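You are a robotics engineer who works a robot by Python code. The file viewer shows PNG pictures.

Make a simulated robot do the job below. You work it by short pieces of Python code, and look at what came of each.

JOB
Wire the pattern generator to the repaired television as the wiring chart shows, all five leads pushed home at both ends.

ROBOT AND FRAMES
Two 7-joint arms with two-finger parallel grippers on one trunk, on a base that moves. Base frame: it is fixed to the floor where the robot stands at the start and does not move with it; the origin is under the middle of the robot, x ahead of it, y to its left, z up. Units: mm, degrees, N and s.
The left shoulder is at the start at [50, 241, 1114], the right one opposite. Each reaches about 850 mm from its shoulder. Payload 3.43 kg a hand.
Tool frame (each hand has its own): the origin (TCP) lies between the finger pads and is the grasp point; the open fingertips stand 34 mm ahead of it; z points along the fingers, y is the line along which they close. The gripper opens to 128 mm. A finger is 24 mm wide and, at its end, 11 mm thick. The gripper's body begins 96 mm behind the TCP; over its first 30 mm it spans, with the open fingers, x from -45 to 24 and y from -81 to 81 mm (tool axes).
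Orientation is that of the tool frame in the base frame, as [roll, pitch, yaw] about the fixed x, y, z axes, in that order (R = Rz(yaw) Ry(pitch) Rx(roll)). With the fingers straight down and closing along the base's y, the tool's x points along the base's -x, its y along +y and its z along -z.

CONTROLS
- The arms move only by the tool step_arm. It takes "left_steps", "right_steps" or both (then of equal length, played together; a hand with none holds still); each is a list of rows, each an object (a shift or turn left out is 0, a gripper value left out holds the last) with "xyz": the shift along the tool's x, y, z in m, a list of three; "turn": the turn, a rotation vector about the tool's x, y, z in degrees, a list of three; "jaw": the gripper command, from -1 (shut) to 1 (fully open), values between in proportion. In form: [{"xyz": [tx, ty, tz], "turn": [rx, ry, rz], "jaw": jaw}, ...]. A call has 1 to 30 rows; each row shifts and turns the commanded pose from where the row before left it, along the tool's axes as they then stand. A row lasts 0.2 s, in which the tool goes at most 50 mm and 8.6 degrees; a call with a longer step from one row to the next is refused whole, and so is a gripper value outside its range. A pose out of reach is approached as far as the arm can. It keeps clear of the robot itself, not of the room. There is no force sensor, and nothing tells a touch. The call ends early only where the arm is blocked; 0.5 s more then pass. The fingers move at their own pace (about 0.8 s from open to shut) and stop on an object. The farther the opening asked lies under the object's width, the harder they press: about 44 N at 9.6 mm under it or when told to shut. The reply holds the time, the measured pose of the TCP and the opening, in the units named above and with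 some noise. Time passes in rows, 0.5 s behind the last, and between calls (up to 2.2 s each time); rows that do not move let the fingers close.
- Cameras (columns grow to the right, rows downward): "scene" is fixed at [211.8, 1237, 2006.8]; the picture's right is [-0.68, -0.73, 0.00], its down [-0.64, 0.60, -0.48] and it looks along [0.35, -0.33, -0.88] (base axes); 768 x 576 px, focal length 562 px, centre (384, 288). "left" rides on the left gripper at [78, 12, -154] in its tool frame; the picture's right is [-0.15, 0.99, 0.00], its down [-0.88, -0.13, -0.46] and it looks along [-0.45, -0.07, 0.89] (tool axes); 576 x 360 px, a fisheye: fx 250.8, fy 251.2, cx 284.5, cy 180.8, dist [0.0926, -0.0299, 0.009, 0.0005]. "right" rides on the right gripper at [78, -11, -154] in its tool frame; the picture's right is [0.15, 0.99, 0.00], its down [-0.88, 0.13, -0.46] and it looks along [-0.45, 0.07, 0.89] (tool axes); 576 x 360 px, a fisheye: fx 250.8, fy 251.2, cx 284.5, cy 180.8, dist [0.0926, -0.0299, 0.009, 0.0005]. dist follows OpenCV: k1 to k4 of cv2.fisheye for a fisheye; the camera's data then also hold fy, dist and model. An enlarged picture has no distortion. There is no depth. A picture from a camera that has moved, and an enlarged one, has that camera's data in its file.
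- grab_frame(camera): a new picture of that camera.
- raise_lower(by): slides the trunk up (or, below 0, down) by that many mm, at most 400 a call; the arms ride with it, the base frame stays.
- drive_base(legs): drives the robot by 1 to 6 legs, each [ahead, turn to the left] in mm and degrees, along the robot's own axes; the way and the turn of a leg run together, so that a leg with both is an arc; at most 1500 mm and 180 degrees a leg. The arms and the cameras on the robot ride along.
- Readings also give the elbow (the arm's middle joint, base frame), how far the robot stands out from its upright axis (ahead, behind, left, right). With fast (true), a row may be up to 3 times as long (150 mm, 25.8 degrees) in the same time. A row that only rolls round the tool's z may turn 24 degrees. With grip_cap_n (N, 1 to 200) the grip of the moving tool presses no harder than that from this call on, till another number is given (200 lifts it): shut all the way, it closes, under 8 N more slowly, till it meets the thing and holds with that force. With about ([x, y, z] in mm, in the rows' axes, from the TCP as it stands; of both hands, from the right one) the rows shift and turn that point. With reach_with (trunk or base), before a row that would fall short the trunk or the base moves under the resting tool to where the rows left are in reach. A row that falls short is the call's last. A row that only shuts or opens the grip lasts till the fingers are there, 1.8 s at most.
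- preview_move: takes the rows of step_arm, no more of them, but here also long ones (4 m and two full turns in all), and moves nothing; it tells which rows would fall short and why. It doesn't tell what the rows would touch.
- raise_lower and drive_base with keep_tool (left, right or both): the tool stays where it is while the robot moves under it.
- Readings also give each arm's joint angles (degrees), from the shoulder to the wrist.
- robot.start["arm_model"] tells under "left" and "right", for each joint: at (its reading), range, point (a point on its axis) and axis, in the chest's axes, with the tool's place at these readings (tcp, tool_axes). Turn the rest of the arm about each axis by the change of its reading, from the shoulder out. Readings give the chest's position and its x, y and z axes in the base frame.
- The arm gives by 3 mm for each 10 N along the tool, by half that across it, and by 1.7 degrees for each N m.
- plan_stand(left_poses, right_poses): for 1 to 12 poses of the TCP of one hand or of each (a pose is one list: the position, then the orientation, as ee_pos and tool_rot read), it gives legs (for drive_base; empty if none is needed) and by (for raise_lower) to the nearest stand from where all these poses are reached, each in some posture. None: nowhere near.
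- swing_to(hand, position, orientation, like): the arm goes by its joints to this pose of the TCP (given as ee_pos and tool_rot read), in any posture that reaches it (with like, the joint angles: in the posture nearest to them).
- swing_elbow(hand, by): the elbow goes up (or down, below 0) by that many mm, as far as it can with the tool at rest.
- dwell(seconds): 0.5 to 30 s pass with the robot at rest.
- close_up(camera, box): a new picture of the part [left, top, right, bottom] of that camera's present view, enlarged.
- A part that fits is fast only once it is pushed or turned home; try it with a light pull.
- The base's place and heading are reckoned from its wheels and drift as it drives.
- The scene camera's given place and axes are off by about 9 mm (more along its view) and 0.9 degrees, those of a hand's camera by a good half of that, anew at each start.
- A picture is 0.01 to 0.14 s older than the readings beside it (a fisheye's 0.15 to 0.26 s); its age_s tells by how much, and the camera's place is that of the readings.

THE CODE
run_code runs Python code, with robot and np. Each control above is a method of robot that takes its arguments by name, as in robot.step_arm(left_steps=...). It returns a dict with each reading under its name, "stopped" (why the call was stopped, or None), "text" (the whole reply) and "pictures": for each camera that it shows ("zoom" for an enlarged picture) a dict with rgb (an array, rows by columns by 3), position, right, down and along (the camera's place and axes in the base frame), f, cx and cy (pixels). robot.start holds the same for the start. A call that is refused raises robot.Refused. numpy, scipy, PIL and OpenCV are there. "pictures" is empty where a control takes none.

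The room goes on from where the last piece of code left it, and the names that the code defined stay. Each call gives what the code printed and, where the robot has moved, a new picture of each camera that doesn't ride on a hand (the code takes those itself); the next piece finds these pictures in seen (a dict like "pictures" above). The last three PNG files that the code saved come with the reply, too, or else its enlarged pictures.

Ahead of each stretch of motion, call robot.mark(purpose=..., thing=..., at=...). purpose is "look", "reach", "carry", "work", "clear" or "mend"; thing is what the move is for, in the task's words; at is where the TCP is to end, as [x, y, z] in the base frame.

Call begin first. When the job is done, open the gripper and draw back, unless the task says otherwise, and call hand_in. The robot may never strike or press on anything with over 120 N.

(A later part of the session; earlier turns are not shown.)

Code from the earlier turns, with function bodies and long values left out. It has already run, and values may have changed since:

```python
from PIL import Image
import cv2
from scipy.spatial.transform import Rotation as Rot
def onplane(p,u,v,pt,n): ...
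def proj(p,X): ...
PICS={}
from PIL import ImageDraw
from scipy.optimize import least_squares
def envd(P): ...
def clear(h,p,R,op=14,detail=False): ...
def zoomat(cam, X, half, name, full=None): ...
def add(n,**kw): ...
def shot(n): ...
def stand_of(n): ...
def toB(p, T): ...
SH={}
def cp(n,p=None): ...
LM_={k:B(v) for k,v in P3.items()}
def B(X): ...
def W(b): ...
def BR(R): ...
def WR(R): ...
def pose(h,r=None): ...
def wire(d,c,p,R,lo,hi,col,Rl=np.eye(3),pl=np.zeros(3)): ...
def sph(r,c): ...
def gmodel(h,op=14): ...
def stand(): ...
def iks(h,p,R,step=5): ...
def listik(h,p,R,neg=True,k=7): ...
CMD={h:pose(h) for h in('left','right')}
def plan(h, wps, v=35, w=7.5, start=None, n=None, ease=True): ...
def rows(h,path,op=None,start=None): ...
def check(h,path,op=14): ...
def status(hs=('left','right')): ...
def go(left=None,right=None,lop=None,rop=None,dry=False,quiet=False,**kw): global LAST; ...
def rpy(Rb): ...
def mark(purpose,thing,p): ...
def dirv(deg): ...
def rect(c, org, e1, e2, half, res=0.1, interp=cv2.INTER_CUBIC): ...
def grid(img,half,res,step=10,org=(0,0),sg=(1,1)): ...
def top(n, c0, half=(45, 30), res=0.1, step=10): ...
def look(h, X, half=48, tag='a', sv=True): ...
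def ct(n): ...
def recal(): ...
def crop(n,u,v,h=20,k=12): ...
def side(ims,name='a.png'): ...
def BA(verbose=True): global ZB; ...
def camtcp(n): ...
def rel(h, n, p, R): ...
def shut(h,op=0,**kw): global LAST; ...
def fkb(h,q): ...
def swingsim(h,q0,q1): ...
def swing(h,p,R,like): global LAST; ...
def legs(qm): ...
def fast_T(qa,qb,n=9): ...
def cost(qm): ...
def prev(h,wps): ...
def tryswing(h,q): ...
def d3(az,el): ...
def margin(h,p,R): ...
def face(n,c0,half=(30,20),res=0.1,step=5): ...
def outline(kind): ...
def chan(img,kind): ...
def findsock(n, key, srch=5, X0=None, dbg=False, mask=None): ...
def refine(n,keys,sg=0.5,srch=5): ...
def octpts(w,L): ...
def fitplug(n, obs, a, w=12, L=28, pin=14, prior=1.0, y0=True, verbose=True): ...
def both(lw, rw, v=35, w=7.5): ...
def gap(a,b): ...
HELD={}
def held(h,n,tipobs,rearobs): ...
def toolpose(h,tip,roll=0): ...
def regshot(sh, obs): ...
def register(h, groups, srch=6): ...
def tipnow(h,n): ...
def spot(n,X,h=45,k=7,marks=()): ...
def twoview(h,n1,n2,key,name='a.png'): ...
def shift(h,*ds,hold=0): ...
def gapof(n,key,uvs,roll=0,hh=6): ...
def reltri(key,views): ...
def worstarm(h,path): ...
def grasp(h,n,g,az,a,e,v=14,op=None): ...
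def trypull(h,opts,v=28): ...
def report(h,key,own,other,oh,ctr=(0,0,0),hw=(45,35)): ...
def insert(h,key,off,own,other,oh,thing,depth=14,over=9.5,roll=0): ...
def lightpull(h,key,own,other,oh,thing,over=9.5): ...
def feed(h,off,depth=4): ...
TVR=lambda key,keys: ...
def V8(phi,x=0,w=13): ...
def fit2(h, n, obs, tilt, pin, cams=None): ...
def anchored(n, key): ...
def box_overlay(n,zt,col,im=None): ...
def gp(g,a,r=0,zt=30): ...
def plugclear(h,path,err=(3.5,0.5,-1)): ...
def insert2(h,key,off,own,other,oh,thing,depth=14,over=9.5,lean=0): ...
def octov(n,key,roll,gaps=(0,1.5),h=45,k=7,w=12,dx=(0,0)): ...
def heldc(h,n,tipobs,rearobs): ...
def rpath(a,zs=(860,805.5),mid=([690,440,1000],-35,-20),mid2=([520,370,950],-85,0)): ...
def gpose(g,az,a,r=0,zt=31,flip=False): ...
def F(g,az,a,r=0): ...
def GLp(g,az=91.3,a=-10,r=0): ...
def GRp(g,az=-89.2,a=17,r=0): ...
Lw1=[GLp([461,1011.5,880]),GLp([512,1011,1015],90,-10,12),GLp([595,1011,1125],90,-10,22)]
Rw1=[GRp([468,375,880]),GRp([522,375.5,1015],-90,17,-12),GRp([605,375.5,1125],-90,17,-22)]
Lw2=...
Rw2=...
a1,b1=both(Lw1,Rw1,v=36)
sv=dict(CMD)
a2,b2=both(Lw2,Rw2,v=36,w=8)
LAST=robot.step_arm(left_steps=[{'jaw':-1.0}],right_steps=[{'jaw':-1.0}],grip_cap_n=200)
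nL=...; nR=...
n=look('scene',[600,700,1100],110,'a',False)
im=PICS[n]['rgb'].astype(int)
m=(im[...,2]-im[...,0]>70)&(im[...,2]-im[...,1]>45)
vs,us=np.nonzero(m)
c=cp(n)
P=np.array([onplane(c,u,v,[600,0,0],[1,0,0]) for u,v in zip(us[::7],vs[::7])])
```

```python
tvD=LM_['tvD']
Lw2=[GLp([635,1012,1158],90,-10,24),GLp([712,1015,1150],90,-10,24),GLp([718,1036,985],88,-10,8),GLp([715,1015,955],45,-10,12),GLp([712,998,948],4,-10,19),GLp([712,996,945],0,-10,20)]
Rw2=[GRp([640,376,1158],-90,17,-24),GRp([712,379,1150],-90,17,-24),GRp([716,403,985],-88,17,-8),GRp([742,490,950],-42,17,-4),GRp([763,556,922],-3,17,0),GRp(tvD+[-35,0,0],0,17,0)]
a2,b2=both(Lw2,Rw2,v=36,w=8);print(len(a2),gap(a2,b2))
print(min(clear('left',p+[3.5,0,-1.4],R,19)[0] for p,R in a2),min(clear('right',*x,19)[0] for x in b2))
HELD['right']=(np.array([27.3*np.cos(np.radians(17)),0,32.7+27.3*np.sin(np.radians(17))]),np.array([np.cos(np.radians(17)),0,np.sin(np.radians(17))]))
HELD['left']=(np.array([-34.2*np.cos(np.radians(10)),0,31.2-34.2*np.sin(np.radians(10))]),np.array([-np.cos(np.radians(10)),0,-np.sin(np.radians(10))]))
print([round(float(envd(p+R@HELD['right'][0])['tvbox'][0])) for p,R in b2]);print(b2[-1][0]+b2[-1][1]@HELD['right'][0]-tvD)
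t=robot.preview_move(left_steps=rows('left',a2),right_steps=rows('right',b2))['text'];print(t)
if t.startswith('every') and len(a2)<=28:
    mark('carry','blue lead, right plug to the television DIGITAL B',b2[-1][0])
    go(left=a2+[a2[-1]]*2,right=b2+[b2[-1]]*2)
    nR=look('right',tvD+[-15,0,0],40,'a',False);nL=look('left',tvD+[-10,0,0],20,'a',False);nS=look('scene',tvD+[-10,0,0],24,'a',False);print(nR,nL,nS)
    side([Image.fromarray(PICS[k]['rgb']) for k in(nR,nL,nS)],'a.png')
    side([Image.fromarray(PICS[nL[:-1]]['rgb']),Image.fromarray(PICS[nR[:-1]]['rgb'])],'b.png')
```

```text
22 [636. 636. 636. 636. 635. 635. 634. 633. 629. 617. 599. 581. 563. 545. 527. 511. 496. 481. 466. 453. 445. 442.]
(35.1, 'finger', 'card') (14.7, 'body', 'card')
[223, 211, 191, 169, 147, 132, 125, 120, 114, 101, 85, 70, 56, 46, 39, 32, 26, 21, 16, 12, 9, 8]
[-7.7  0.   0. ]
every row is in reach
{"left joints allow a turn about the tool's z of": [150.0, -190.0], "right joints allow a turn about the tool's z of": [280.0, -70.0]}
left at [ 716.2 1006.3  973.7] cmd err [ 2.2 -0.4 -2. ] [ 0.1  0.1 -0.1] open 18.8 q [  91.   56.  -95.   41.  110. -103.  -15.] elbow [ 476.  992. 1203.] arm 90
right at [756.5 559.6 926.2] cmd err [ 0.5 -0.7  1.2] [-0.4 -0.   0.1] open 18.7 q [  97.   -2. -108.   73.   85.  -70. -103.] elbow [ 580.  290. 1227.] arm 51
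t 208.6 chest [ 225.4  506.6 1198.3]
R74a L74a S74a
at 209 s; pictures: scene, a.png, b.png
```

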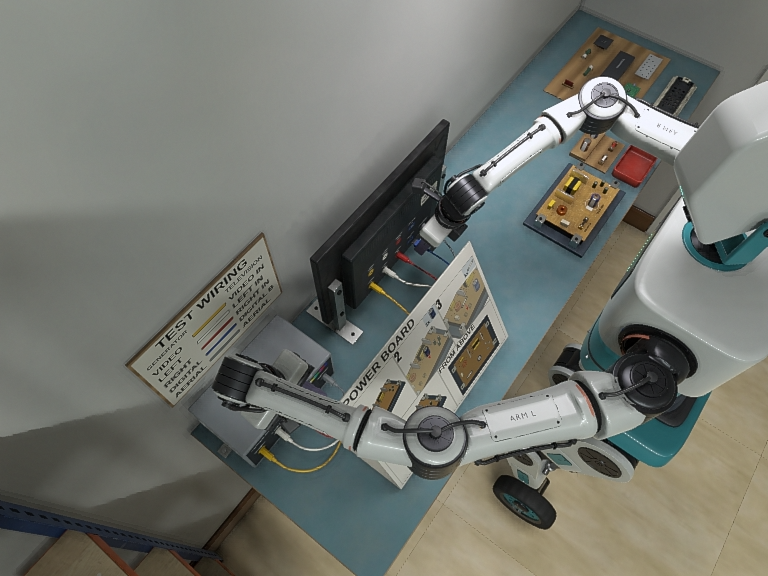

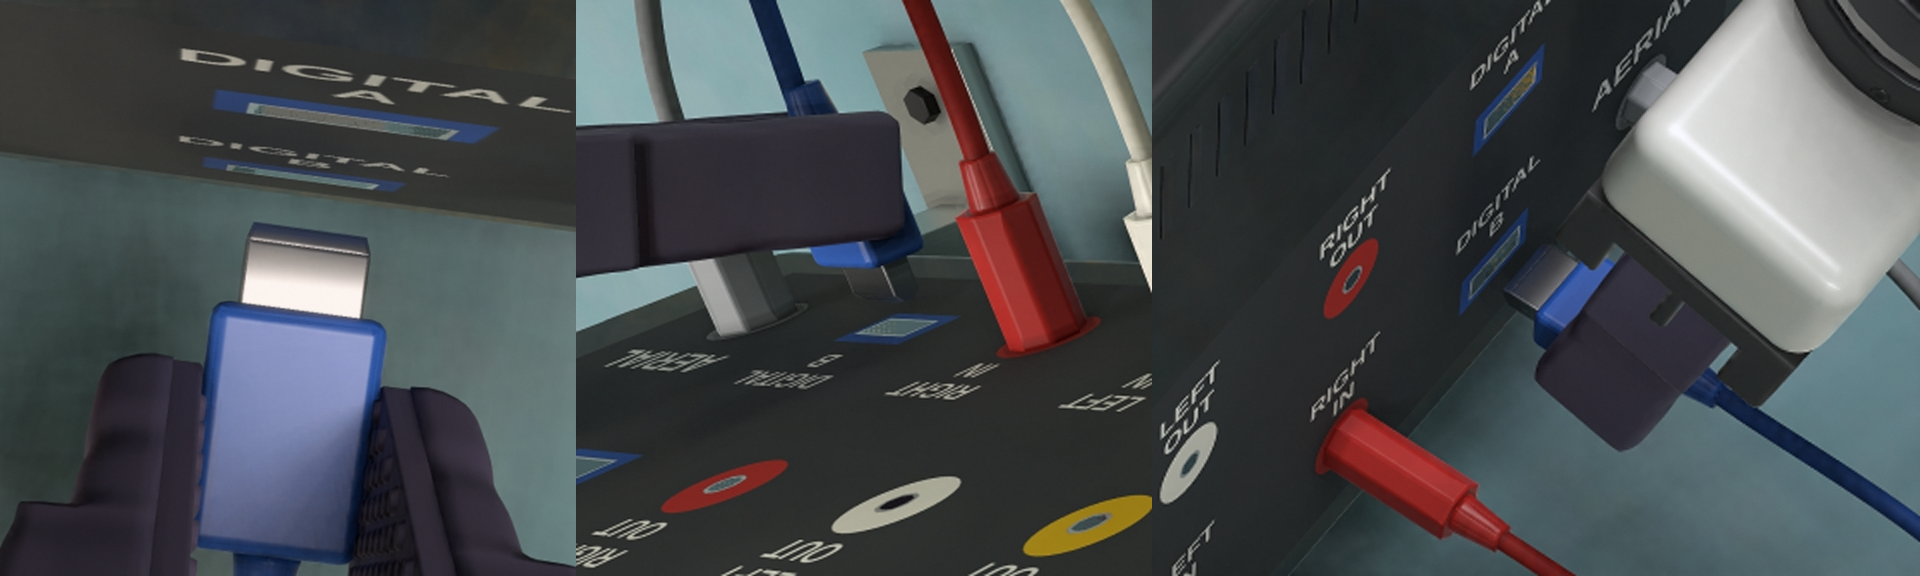

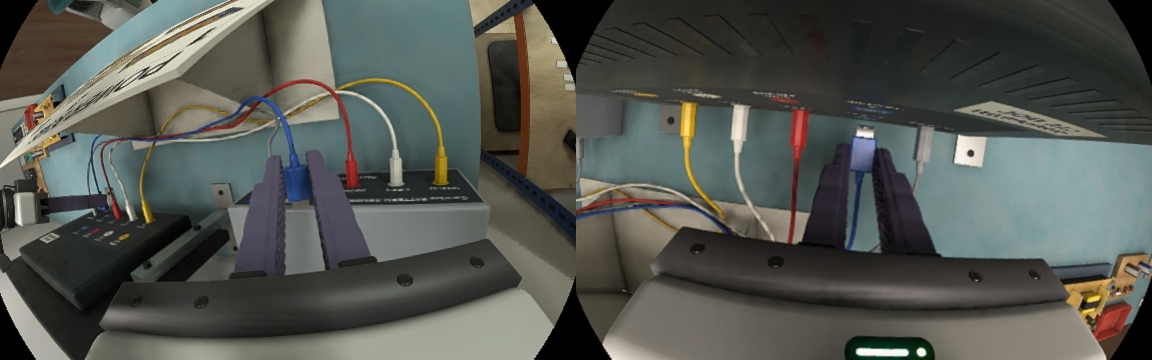

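```python
GLt=[(tvD+[-8,0,0],16,['tvD']),(LM_['tvRo']+[0,15,0],30,['tvRo','tvLo','tvVo','tvDo'])]
GRt=[(tvD+[-8,0,0],30,['tvD','tvDo']),(LM_['tvLo']+[0,0,0],70,['tvRo','tvLo','tvVo'])]
aL=register('left',GLt);aR=register('right',GRt)
for n in(aL[0],aR[0],'S74a'):
    try: print(n,findsock(n,'tvD',4))
    except Exception as e: print(n,e)
SHL,SHW,SHH,BW,BH,BL=8.7,13.4,4.5,19.5,10.3,28
def boxedges(x0,x1,w,h):
    V=np.array([[x,s*w/2,t*h/2] for x in(x0,x1) for s in(1,-1) for t in(1,-1)]);return [(V[i],V[j]) for i in range(8) for j in range(i) if np.sum(V[i]!=V[j])==1]
def wire(n,o,Rp,X,h,k,c=None,sock=None):
    c=c or cp(n);u,v=proj(c,X);u,v=int(u),int(v);im=crop(n,u,v,h,k);d=ImageDraw.Draw(im)
    def ln(a,b,col):
        Q=(proj(c,np.linspace(a,b,8))-[u-h,v-h])*k;d.line([tuple(q) for q in Q],fill=col)
    if o is not None:
        for E,col in((boxedges(0,SHL-1.5,SHW,SHH),(0,255,0)),(boxedges(-BL,0,BW,BH),(255,255,0))):
            for a,b in E: ln(o+Rp@a,o+Rp@b,col)
    if sock is not None:
        for w,hh in((22.3,13),(15.2,5.4)):
            for a,b in boxedges(0,0.001,w,hh): ln(LM_[sock]+a,LM_[sock]+b,(255,0,0))
    return im
p,R=camtcp(aR[0]);o=p+R@(HELD['right'][0]-SHL*HELD['right'][1]);print(o-tvD)
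cS=anchored('S74a','tvD');X=tvD+[-9,0,0]
side([wire(aR[0],o,np.eye(3),X,160,2,sock='tvD'),wire(aL[0],o,np.eye(3),X,106,3,sock='tvD'),wire('S74a',o,np.eye(3),X,80,4,cS,sock='tvD')],'a.png')
side([wire(aR[0],None,0,X,160,2),wire(aL[0],None,0,X,106,3),wire('S74a',None,0,X,80,4,cS)],'b.png')
```

```text
left [('L74a', 'tvD'), ('L74b', 'tvRo'), ('L74b', 'tvLo'), ('L74b', 'tvVo'), ('L74b', 'tvDo')] (array([ 0.2, -0.2,  0.8,  0.1, -0.1,  0. ]), 0.8)
right [('R74a', 'tvDo'), ('R74b', 'tvLo'), ('R74b', 'tvVo')] (array([-0.1, -0.6,  1.2,  0. , -0.1,  0.2]), 1.2)
L74a (array([800.6, 560.5, 893.8]), array([314.8, 321.4]), 1.0, 0.11, -0.21)
R74a (array([800.6, 563.5, 897.4]), array([270.4, 202.6]), 0.21, 0.3, -0.15)
S74a (array([800.6, 559.7, 892.7]), array([341.1, 261.5]), 1.0, 0.11, -0.16)
[-16.1  -0.8  -1.7]
at 209 s; pictures: a.png, b.png
```

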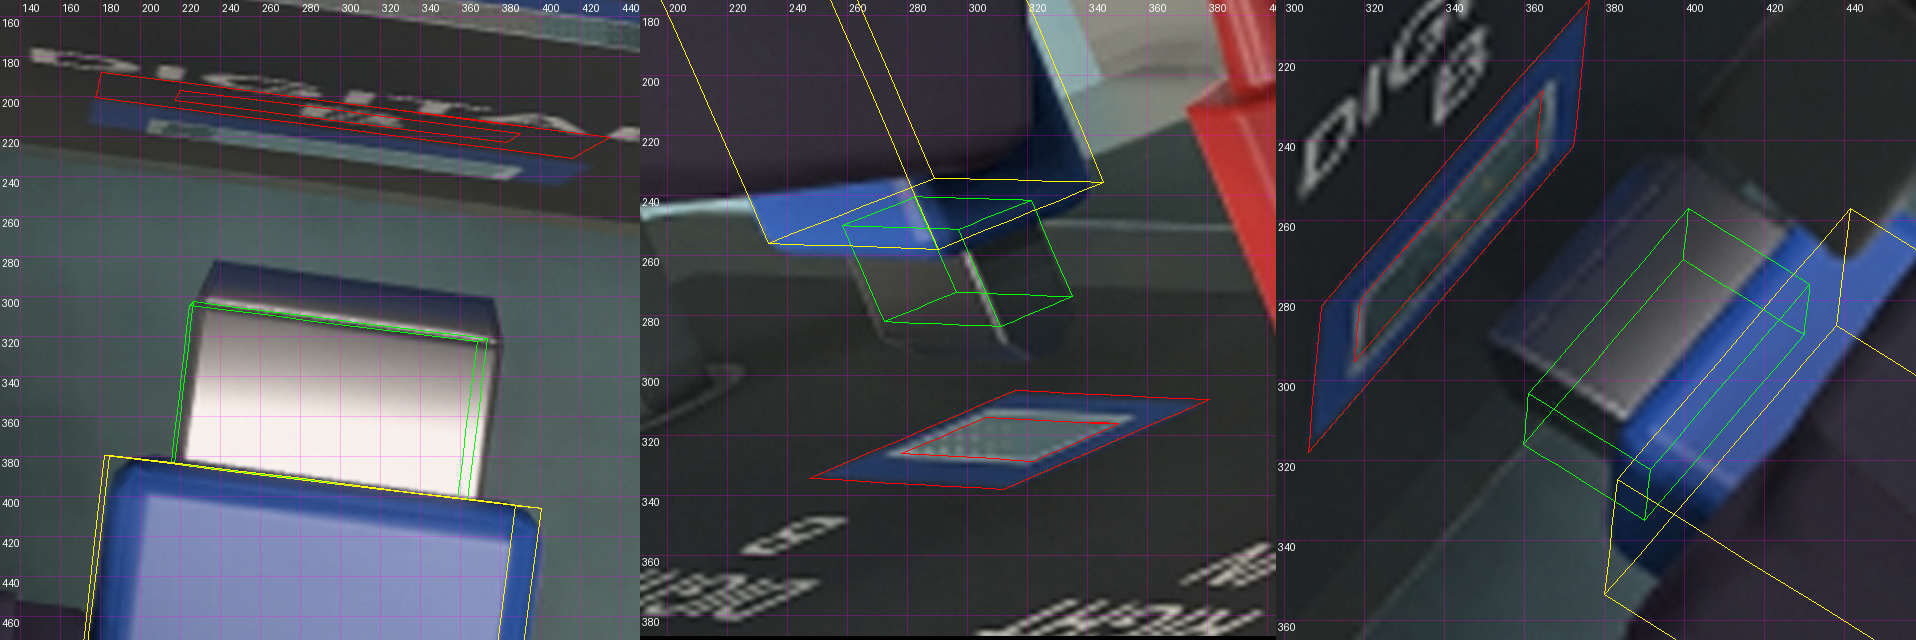

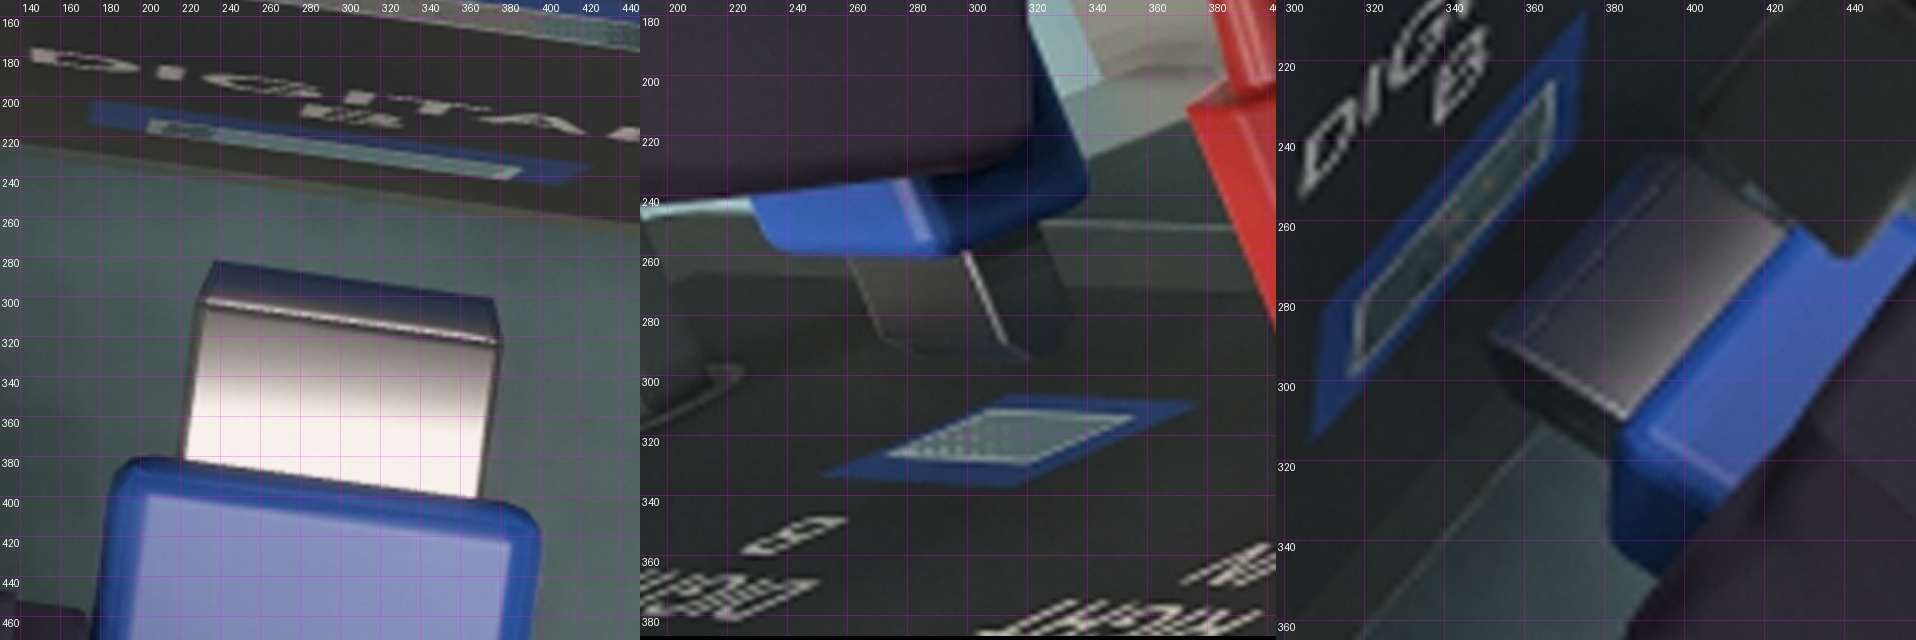

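```python
def bcrop(n,u,v,h=40,k=10,g=0.55,hv=None):
    hv=hv or h;M=np.array([[1/k,0,u-h],[0,1/k,v-hv]],float)
    a=cv2.warpAffine(PICS[n]['rgb'],M,(2*h*k,2*hv*k),flags=cv2.INTER_CUBIC|cv2.WARP_INVERSE_MAP).astype(float)
    lo,hi=np.percentile(a,[0.5,99.5]);a=np.clip((a-lo)/(hi-lo),0,1)**g*255
    im=Image.fromarray(a.astype(np.uint8));d=ImageDraw.Draw(im,'RGBA');st=5 if h<=25 else 10 if h<=70 else 20
    for t in range(int(np.ceil((u-h)/st)*st),int(u+h),st): x=(t-u+h)*k;d.line([x,0,x,2*hv*k],fill=(255,0,255,50));d.text((x+2,2),str(t),fill=(255,255,0))
    for t in range(int(np.ceil((v-hv)/st)*st),int(v+hv),st): y=(t-v+hv)*k;d.line([0,y,2*h*k,y],fill=(255,0,255,50));d.text((2,y+1),str(t),fill=(255,255,0))
    return im
side([bcrop('L74a',310,285,70,9,hv=55)],'a.png');side([bcrop('S74a',368,275,70,9,hv=55)],'b.png');side([bcrop('R74a',300,295,140,4,0.7,hv=115)],'c.png')
```

```text
at 209 s; pictures: a.png, b.png, c.png
```

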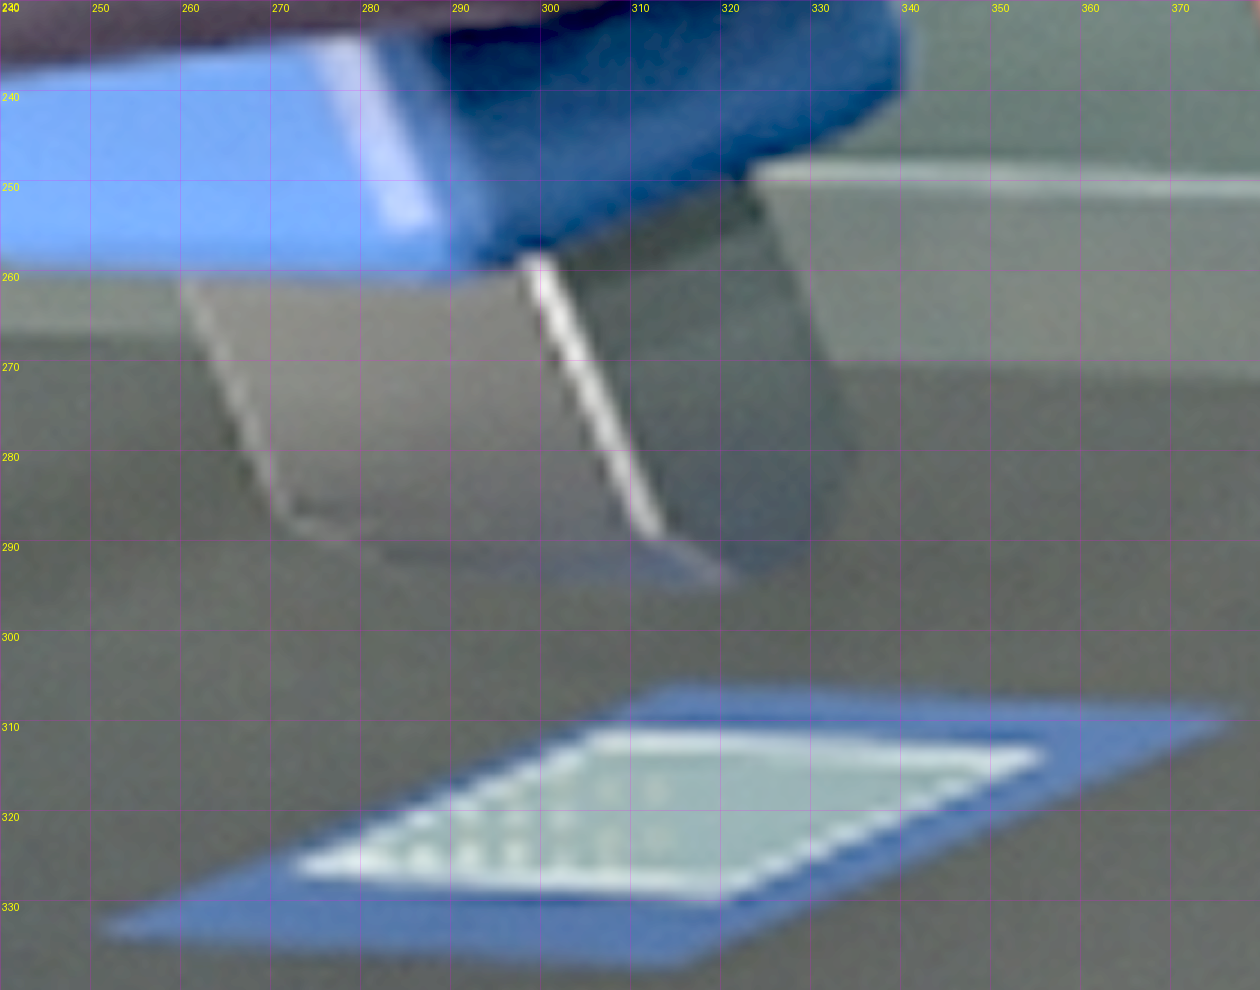

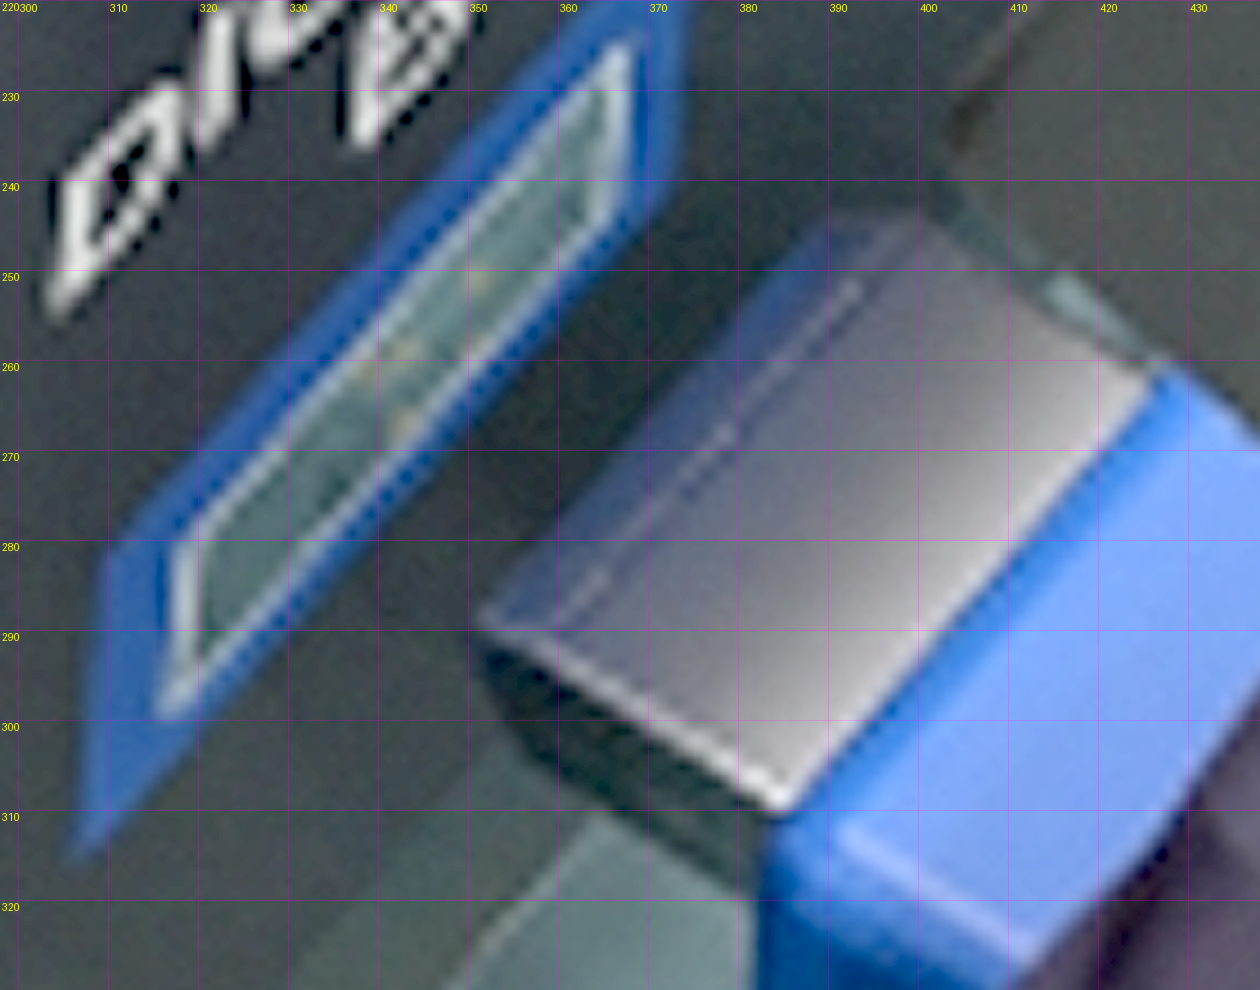

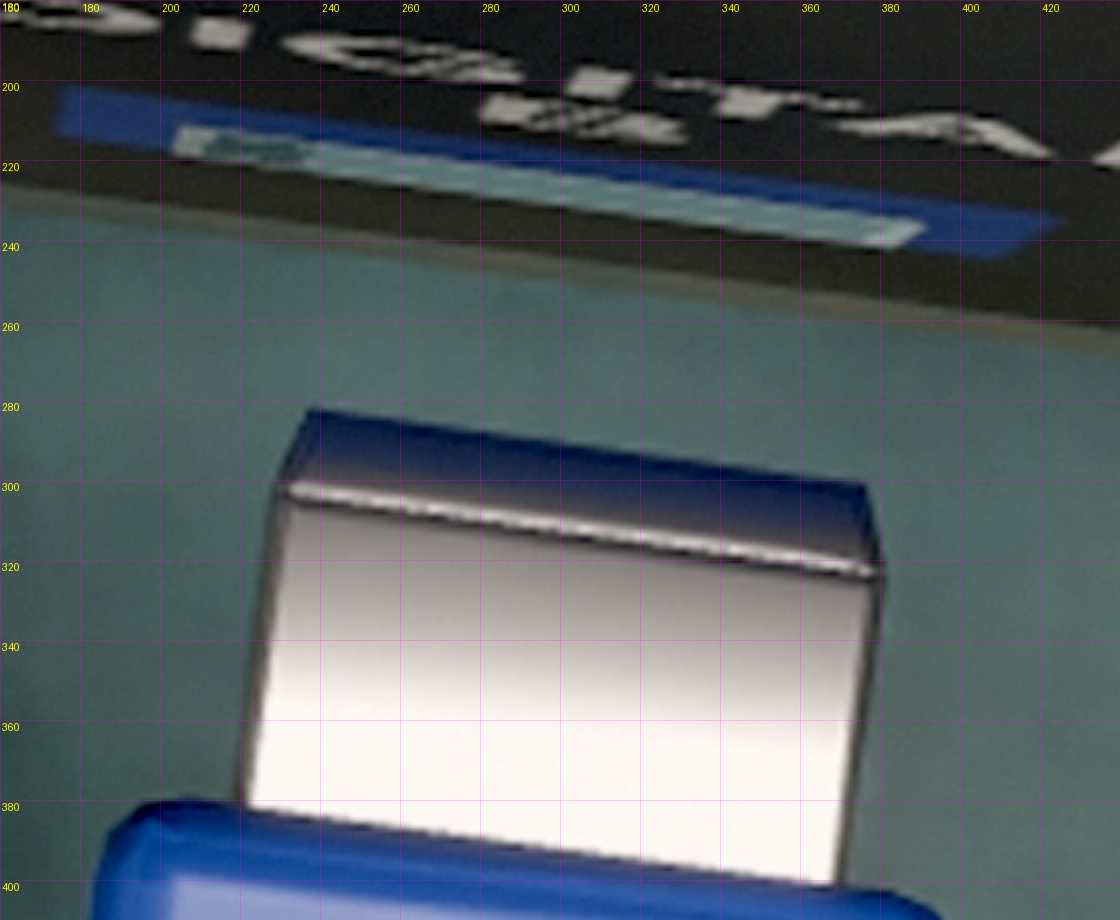

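```python
print(findsock('R74a','tvDo',4)[1:], shot('R74a'))
SH[shot('R74a')]=np.zeros(6)
uo=findsock('R74a','tvDo',5);print(uo)
print(regshot(shot('R74a'),[('R74a','tvD',295.8,223.6,0.7),('R74a','tvDo',*uo[1],1.5)]))
def anch(n,key,uv):
    c=dict(cp(n));d=np.array(uv)-proj(c,LM_[key]);c['cx']+=d[0];c['cy']+=d[1];print(n,'anchor shift',np.round(d,1));return c
DIM=np.array([13.4,4.5,1.8,12.4,2.5])
def shellfit(obs,lines,C,o0,freedim=False,R0=np.eye(3),rs=(3,3,3)):
    # obs: (picture, 'c' chamfer start|'t' tip, sy, sz, u, v); lines: (picture, sy, sz, u, v) points on the long edges. Origin: centre of the tip face
    def model(x):
        Rp=Rot.from_rotvec(np.radians(x[3:6])).as_matrix()@R0;w,h,cl,wt,ht=x[6:]
        return Rp,(lambda k,sy,sz,back=0: x[:3]+Rp@([-cl-back,sy*w/2,sz*h/2] if k=='c' else [0,sy*wt/2,sz*ht/2]))
    def f(x):
        Rp,P=model(x);r=[proj(C[n],P(k,sy,sz))-[u,v] for n,k,sy,sz,u,v in obs]
        for n,sy,sz,u,v in lines:
            a,b=proj(C[n],[P('c',sy,sz),P('c',sy,sz,7)]);d=(b-a)/np.linalg.norm(b-a);r.append([d[0]*(v-a[1])-d[1]*(u-a[0])])
        return np.r_[np.concatenate(r),x[3:6]/rs,(x[6:]-DIM)/(0.5 if freedim else 0.01)]
    s=least_squares(f,np.r_[o0,0,0,0,DIM],loss='soft_l1');J=s.jac;sd=np.sqrt(np.diag(np.linalg.inv(J.T@J)))
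    with np.printoptions(precision=2): print('rot',s.x[3:6],'dim',s.x[6:],'sd',sd[:6],'\nres',np.round(s.fun[:-8],1))
    return s.x[:3],model(s.x)[0],s.x[6:]
C={'L74a':anch('L74a','tvD',(314.6,321.5)),'S74a':anch('S74a','tvD',(341.1,261.5)),'R74a':anch('R74a','tvD',(295.8,223.6))}
obs=[('L74a','c',-1,1,271.5,288),('L74a','c',1,1,312.5,289.5),('L74a','c',1,-1,335.5,279.5),('L74a','t',1,1,321.5,295),('L74a','t',1,-1,331.5,290),('L74a','t',-1,1,283,293),
('S74a','c',1,1,357.5,292),('S74a','c',-1,1,399,244.5),('S74a','c',1,-1,357,305),('S74a','t',1,1,350.5,288.5),('S74a','t',-1,1,389.5,244),
('R74a','c',1,1,229,301.5),('R74a','c',-1,1,381.5,323),('R74a','t',1,1,237,282),('R74a','t',-1,1,376.5,301.3)]
lines=[('L74a',1,1,299.5,258.5),('L74a',-1,1,259.5,261),('L74a',1,-1,323.5,250),('S74a',1,1,384.5,309.5),('S74a',-1,1,426,262),('R74a',1,1,218.5,381.5),('R74a',-1,1,371,401.5)]
t,Rp,dim=shellfit(obs,lines,C,tvD+[-7,0,0],True)
with np.printoptions(precision=2): print('tip-socket',t-tvD)
SHL=8.9
X=tvD+[-14,0,0];o=t-SHL*Rp[:,0]
side([wire('R74a',o,Rp,X,212,2,C['R74a'],'tvD').resize((640,640)),wire('L74a',o,Rp,X,106,3,C['L74a'],'tvD'),wire('S74a',o,Rp,X,106,3,C['S74a'],'tvD')],'a.png')
```

```text
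(array([367.6, 142. ]), 0.42, 0.15, 0.16) R74
(array([800.6, 560. , 947.6]), array([367.4, 142. ]), 0.39, 0.15, 0.25)
(array([-0.4,  0. ,  1.5,  0.5,  0.2,  0. ]), 6.6)
L74a anchor shift [0.3 0.2]
S74a anchor shift [1.3 1.1]
R74a anchor shift [-0.9  1.1]
rot [-0.79  0.28 -0.43] dim [13.89  4.48  1.88 12.76  2.11] sd [0.06 0.05 0.1  0.68 0.94 0.32] 
res [-0.5  0.  -0.1  0.3  0.4  0.3 -0.9  0.4  0.1  0.6 -0.4  0.7  0.1  5.6  0.6  5.  -0.3  5.1  0.7  5.5  0.3  5.8  0.2 -0.   0.2 -0.7  0.6 -0.   0.5
 -0.2  0.6  0.3  0.4 -4.3 -3.4  0.6 -0.2]
tip-socket [-5.75 -1.86 -1.65]
at 209 s; pictures: a.png
```

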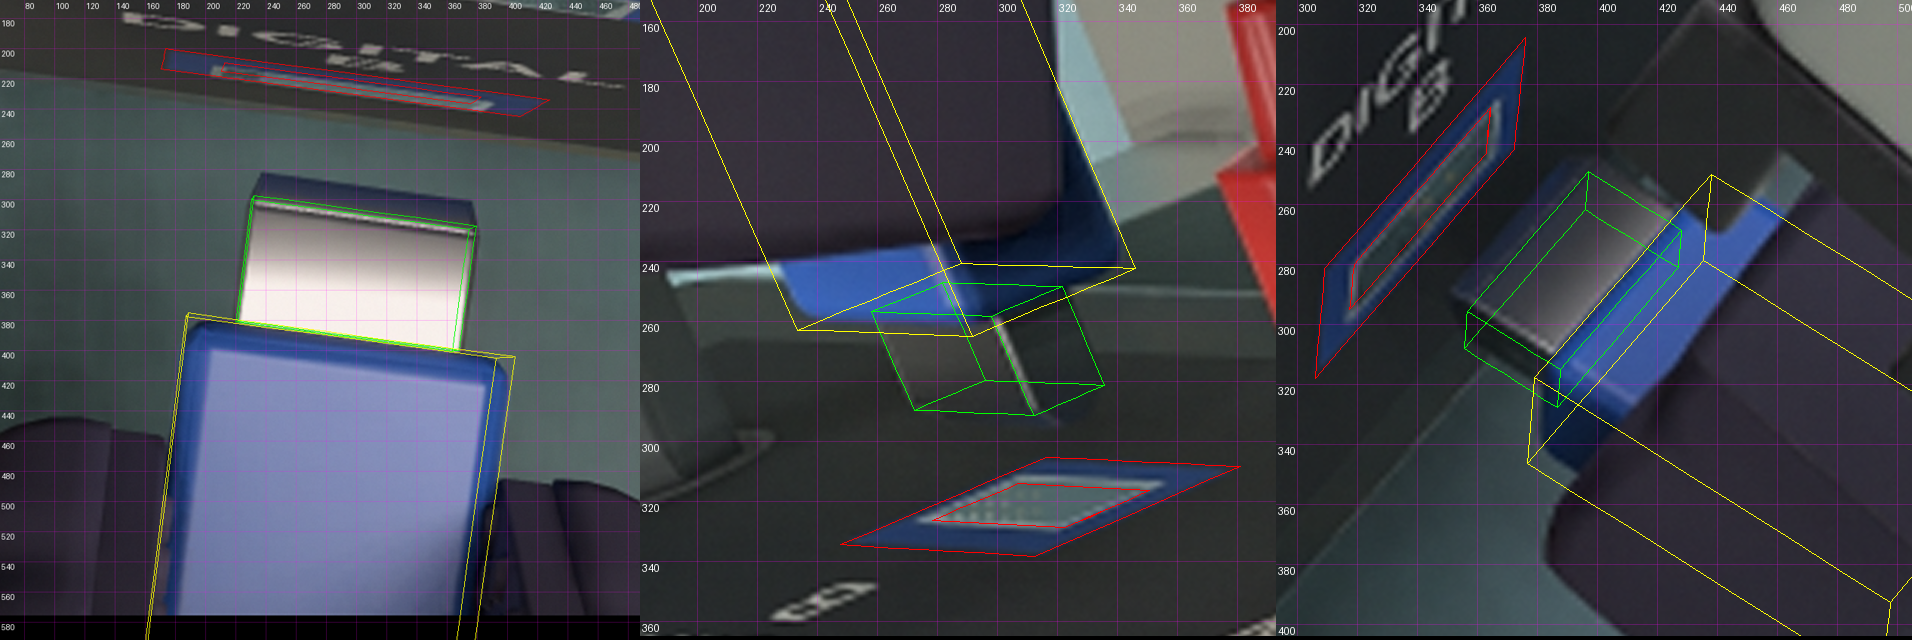

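```python
s2=look('scene',tvD+[-10,0,0],24,'f',False);l2=look('left',tvD+[-8,0,0],16,'f',False);r2=look('right',tvD+[-8,0,0],30,'f',False)
def dshift(a,b,box):
    A_=cv2.cvtColor(PICS[a]['rgb'],cv2.COLOR_RGB2GRAY).astype(np.float32);B_=cv2.cvtColor(PICS[b]['rgb'],cv2.COLOR_RGB2GRAY).astype(np.float32)
    x0,y0,x1,y1=box;m=12;T=A_[y0:y1,x0:x1];r=cv2.matchTemplate(cv2.resize(B_[y0-m:y1+m,x0-m:x1+m],None,fx=4,fy=4,interpolation=cv2.INTER_CUBIC),cv2.resize(T,None,fx=4,fy=4,interpolation=cv2.INTER_CUBIC),cv2.TM_CCOEFF_NORMED)
    _,q,_,loc=cv2.minMaxLoc(r);return np.array(loc)/4-m,round(q,2)
print('S plug',dshift('S74a',s2,(370,260,430,330)),'sock',dshift('S74a',s2,(300,210,350,300)))
print('L plug',dshift('L74a',l2,(250,235,345,298)),'sock',dshift('L74a',l2,(250,303,380,340)))
print('R plug',dshift('R74a',r2,(200,275,400,400)),'sock',dshift('R74a',r2,(170,175,430,250)))
print([(k,PICS[k].get('age_s')) for k in('S74a','L74a','R74a',s2,l2,r2)])
for k in('S74a','L74a','R74a'): print(k,np.round(cp(k)['position']))
```

```text
S plug (array([0., 0.]), 1.0) sock (array([0., 0.]), 1.0)
L plug (array([0., 0.]), 1.0) sock (array([0., 0.]), 1.0)
R plug (array([ -0.8, -12. ]), 0.85) sock (array([-7.,  9.]), 0.41)
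[('S74a', 0.09), ('L74a', 0.206), ('R74a', 0.208), ('S74f', 0.09), ('L74f', 0.206), ('R74f', 0.208)]
S74a [ 428. 1183. 1991.]
L74a [ 665. 1066. 1123.]
R74a [ 783.  573. 1091.]
at 209 s; pictures: 714_zoom.png, 715_zoom.png, 716_zoom.png
```

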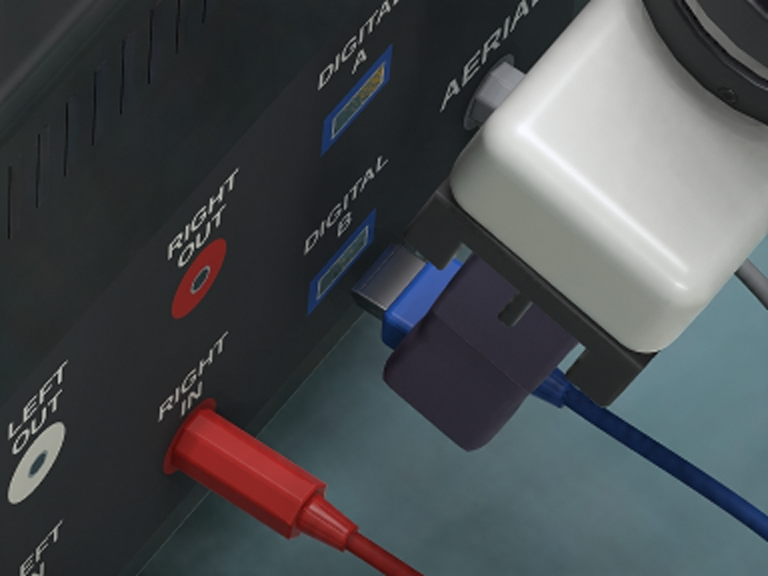

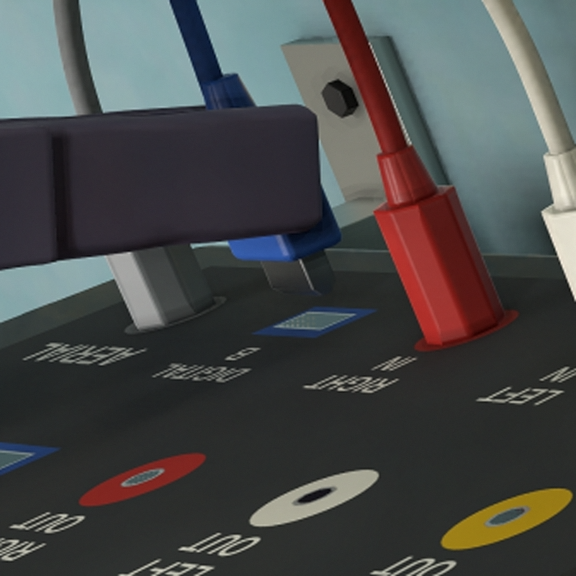

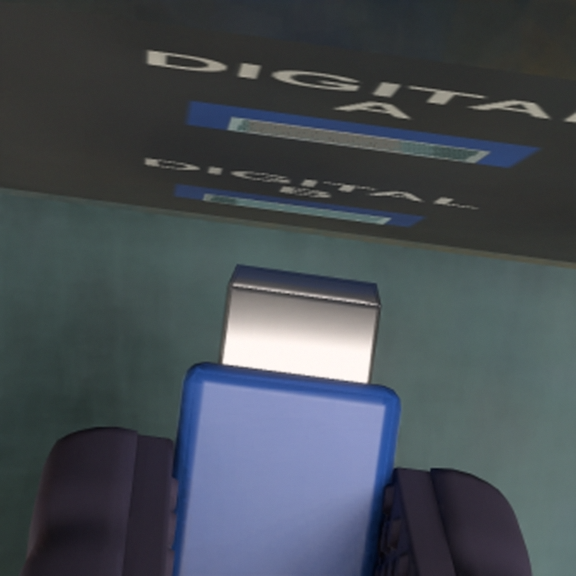

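```python
mark('carry','blue lead, right plug to the television DIGITAL B',CMD['right'][0]+[3,1.7,0])
go(right=shift('right',[1.5,0.9,0],[1.5,0.8,0],hold=2))
def three(key='tvD',tag='a'):
    X=LM_[key];aL=register('left',GLt);r=look('right',X+[-8,0,0],30,'a',False);s=look('scene',X+[-6,0,0],24,'a',False)
    fl=findsock(aL[0],key,4);fs=findsock(s,key,4);print(aL[0],fl[1:],s,fs[1:],r,proj(cp(r),X))
    return aL[0],s,r,fl[1],fs[1]
l,s,r,ul,us=three()
bcrop(l,int(ul[0])-5,int(ul[1])-25,70,9,hv=50).save('a.png');bcrop(s,int(us[0])+20,int(us[1])+10,70,9,hv=60).save('b.png')
u,v=proj(cp(r),tvD);bcrop(r,int(u),int(v)+55,140,4,0.7,hv=105).save('c.png')
```

```text
{"right joints allow a turn about the tool's z of": [280.0, -60.0]}
right at [758.6 561.6 924.4] cmd err [-0.5 -0.4 -0.6] [-0.4 -0.   0.1] open 18.7 q [  96.   -3. -108.   72.   85.  -70. -103.] elbow [ 578.  294. 1224.] arm 50
t 209.4 chest [ 225.4  506.6 1198.3]
left [('L75a', 'tvD'), ('L75b', 'tvRo'), ('L75b', 'tvLo'), ('L75b', 'tvVo'), ('L75b', 'tvDo')] (array([ 0.4, -0.1,  1. ,  0.1, -0.1,  0. ]), 1.0)
L75a (array([311.9, 319.5]), 0.92, 0.12, -0.2) S75a (array([365.2, 273.4]), 0.99, 0.11, -0.15) R75a [294.6 209.8]
at 209 s; pictures: scene, a.png, b.png, c.png
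```

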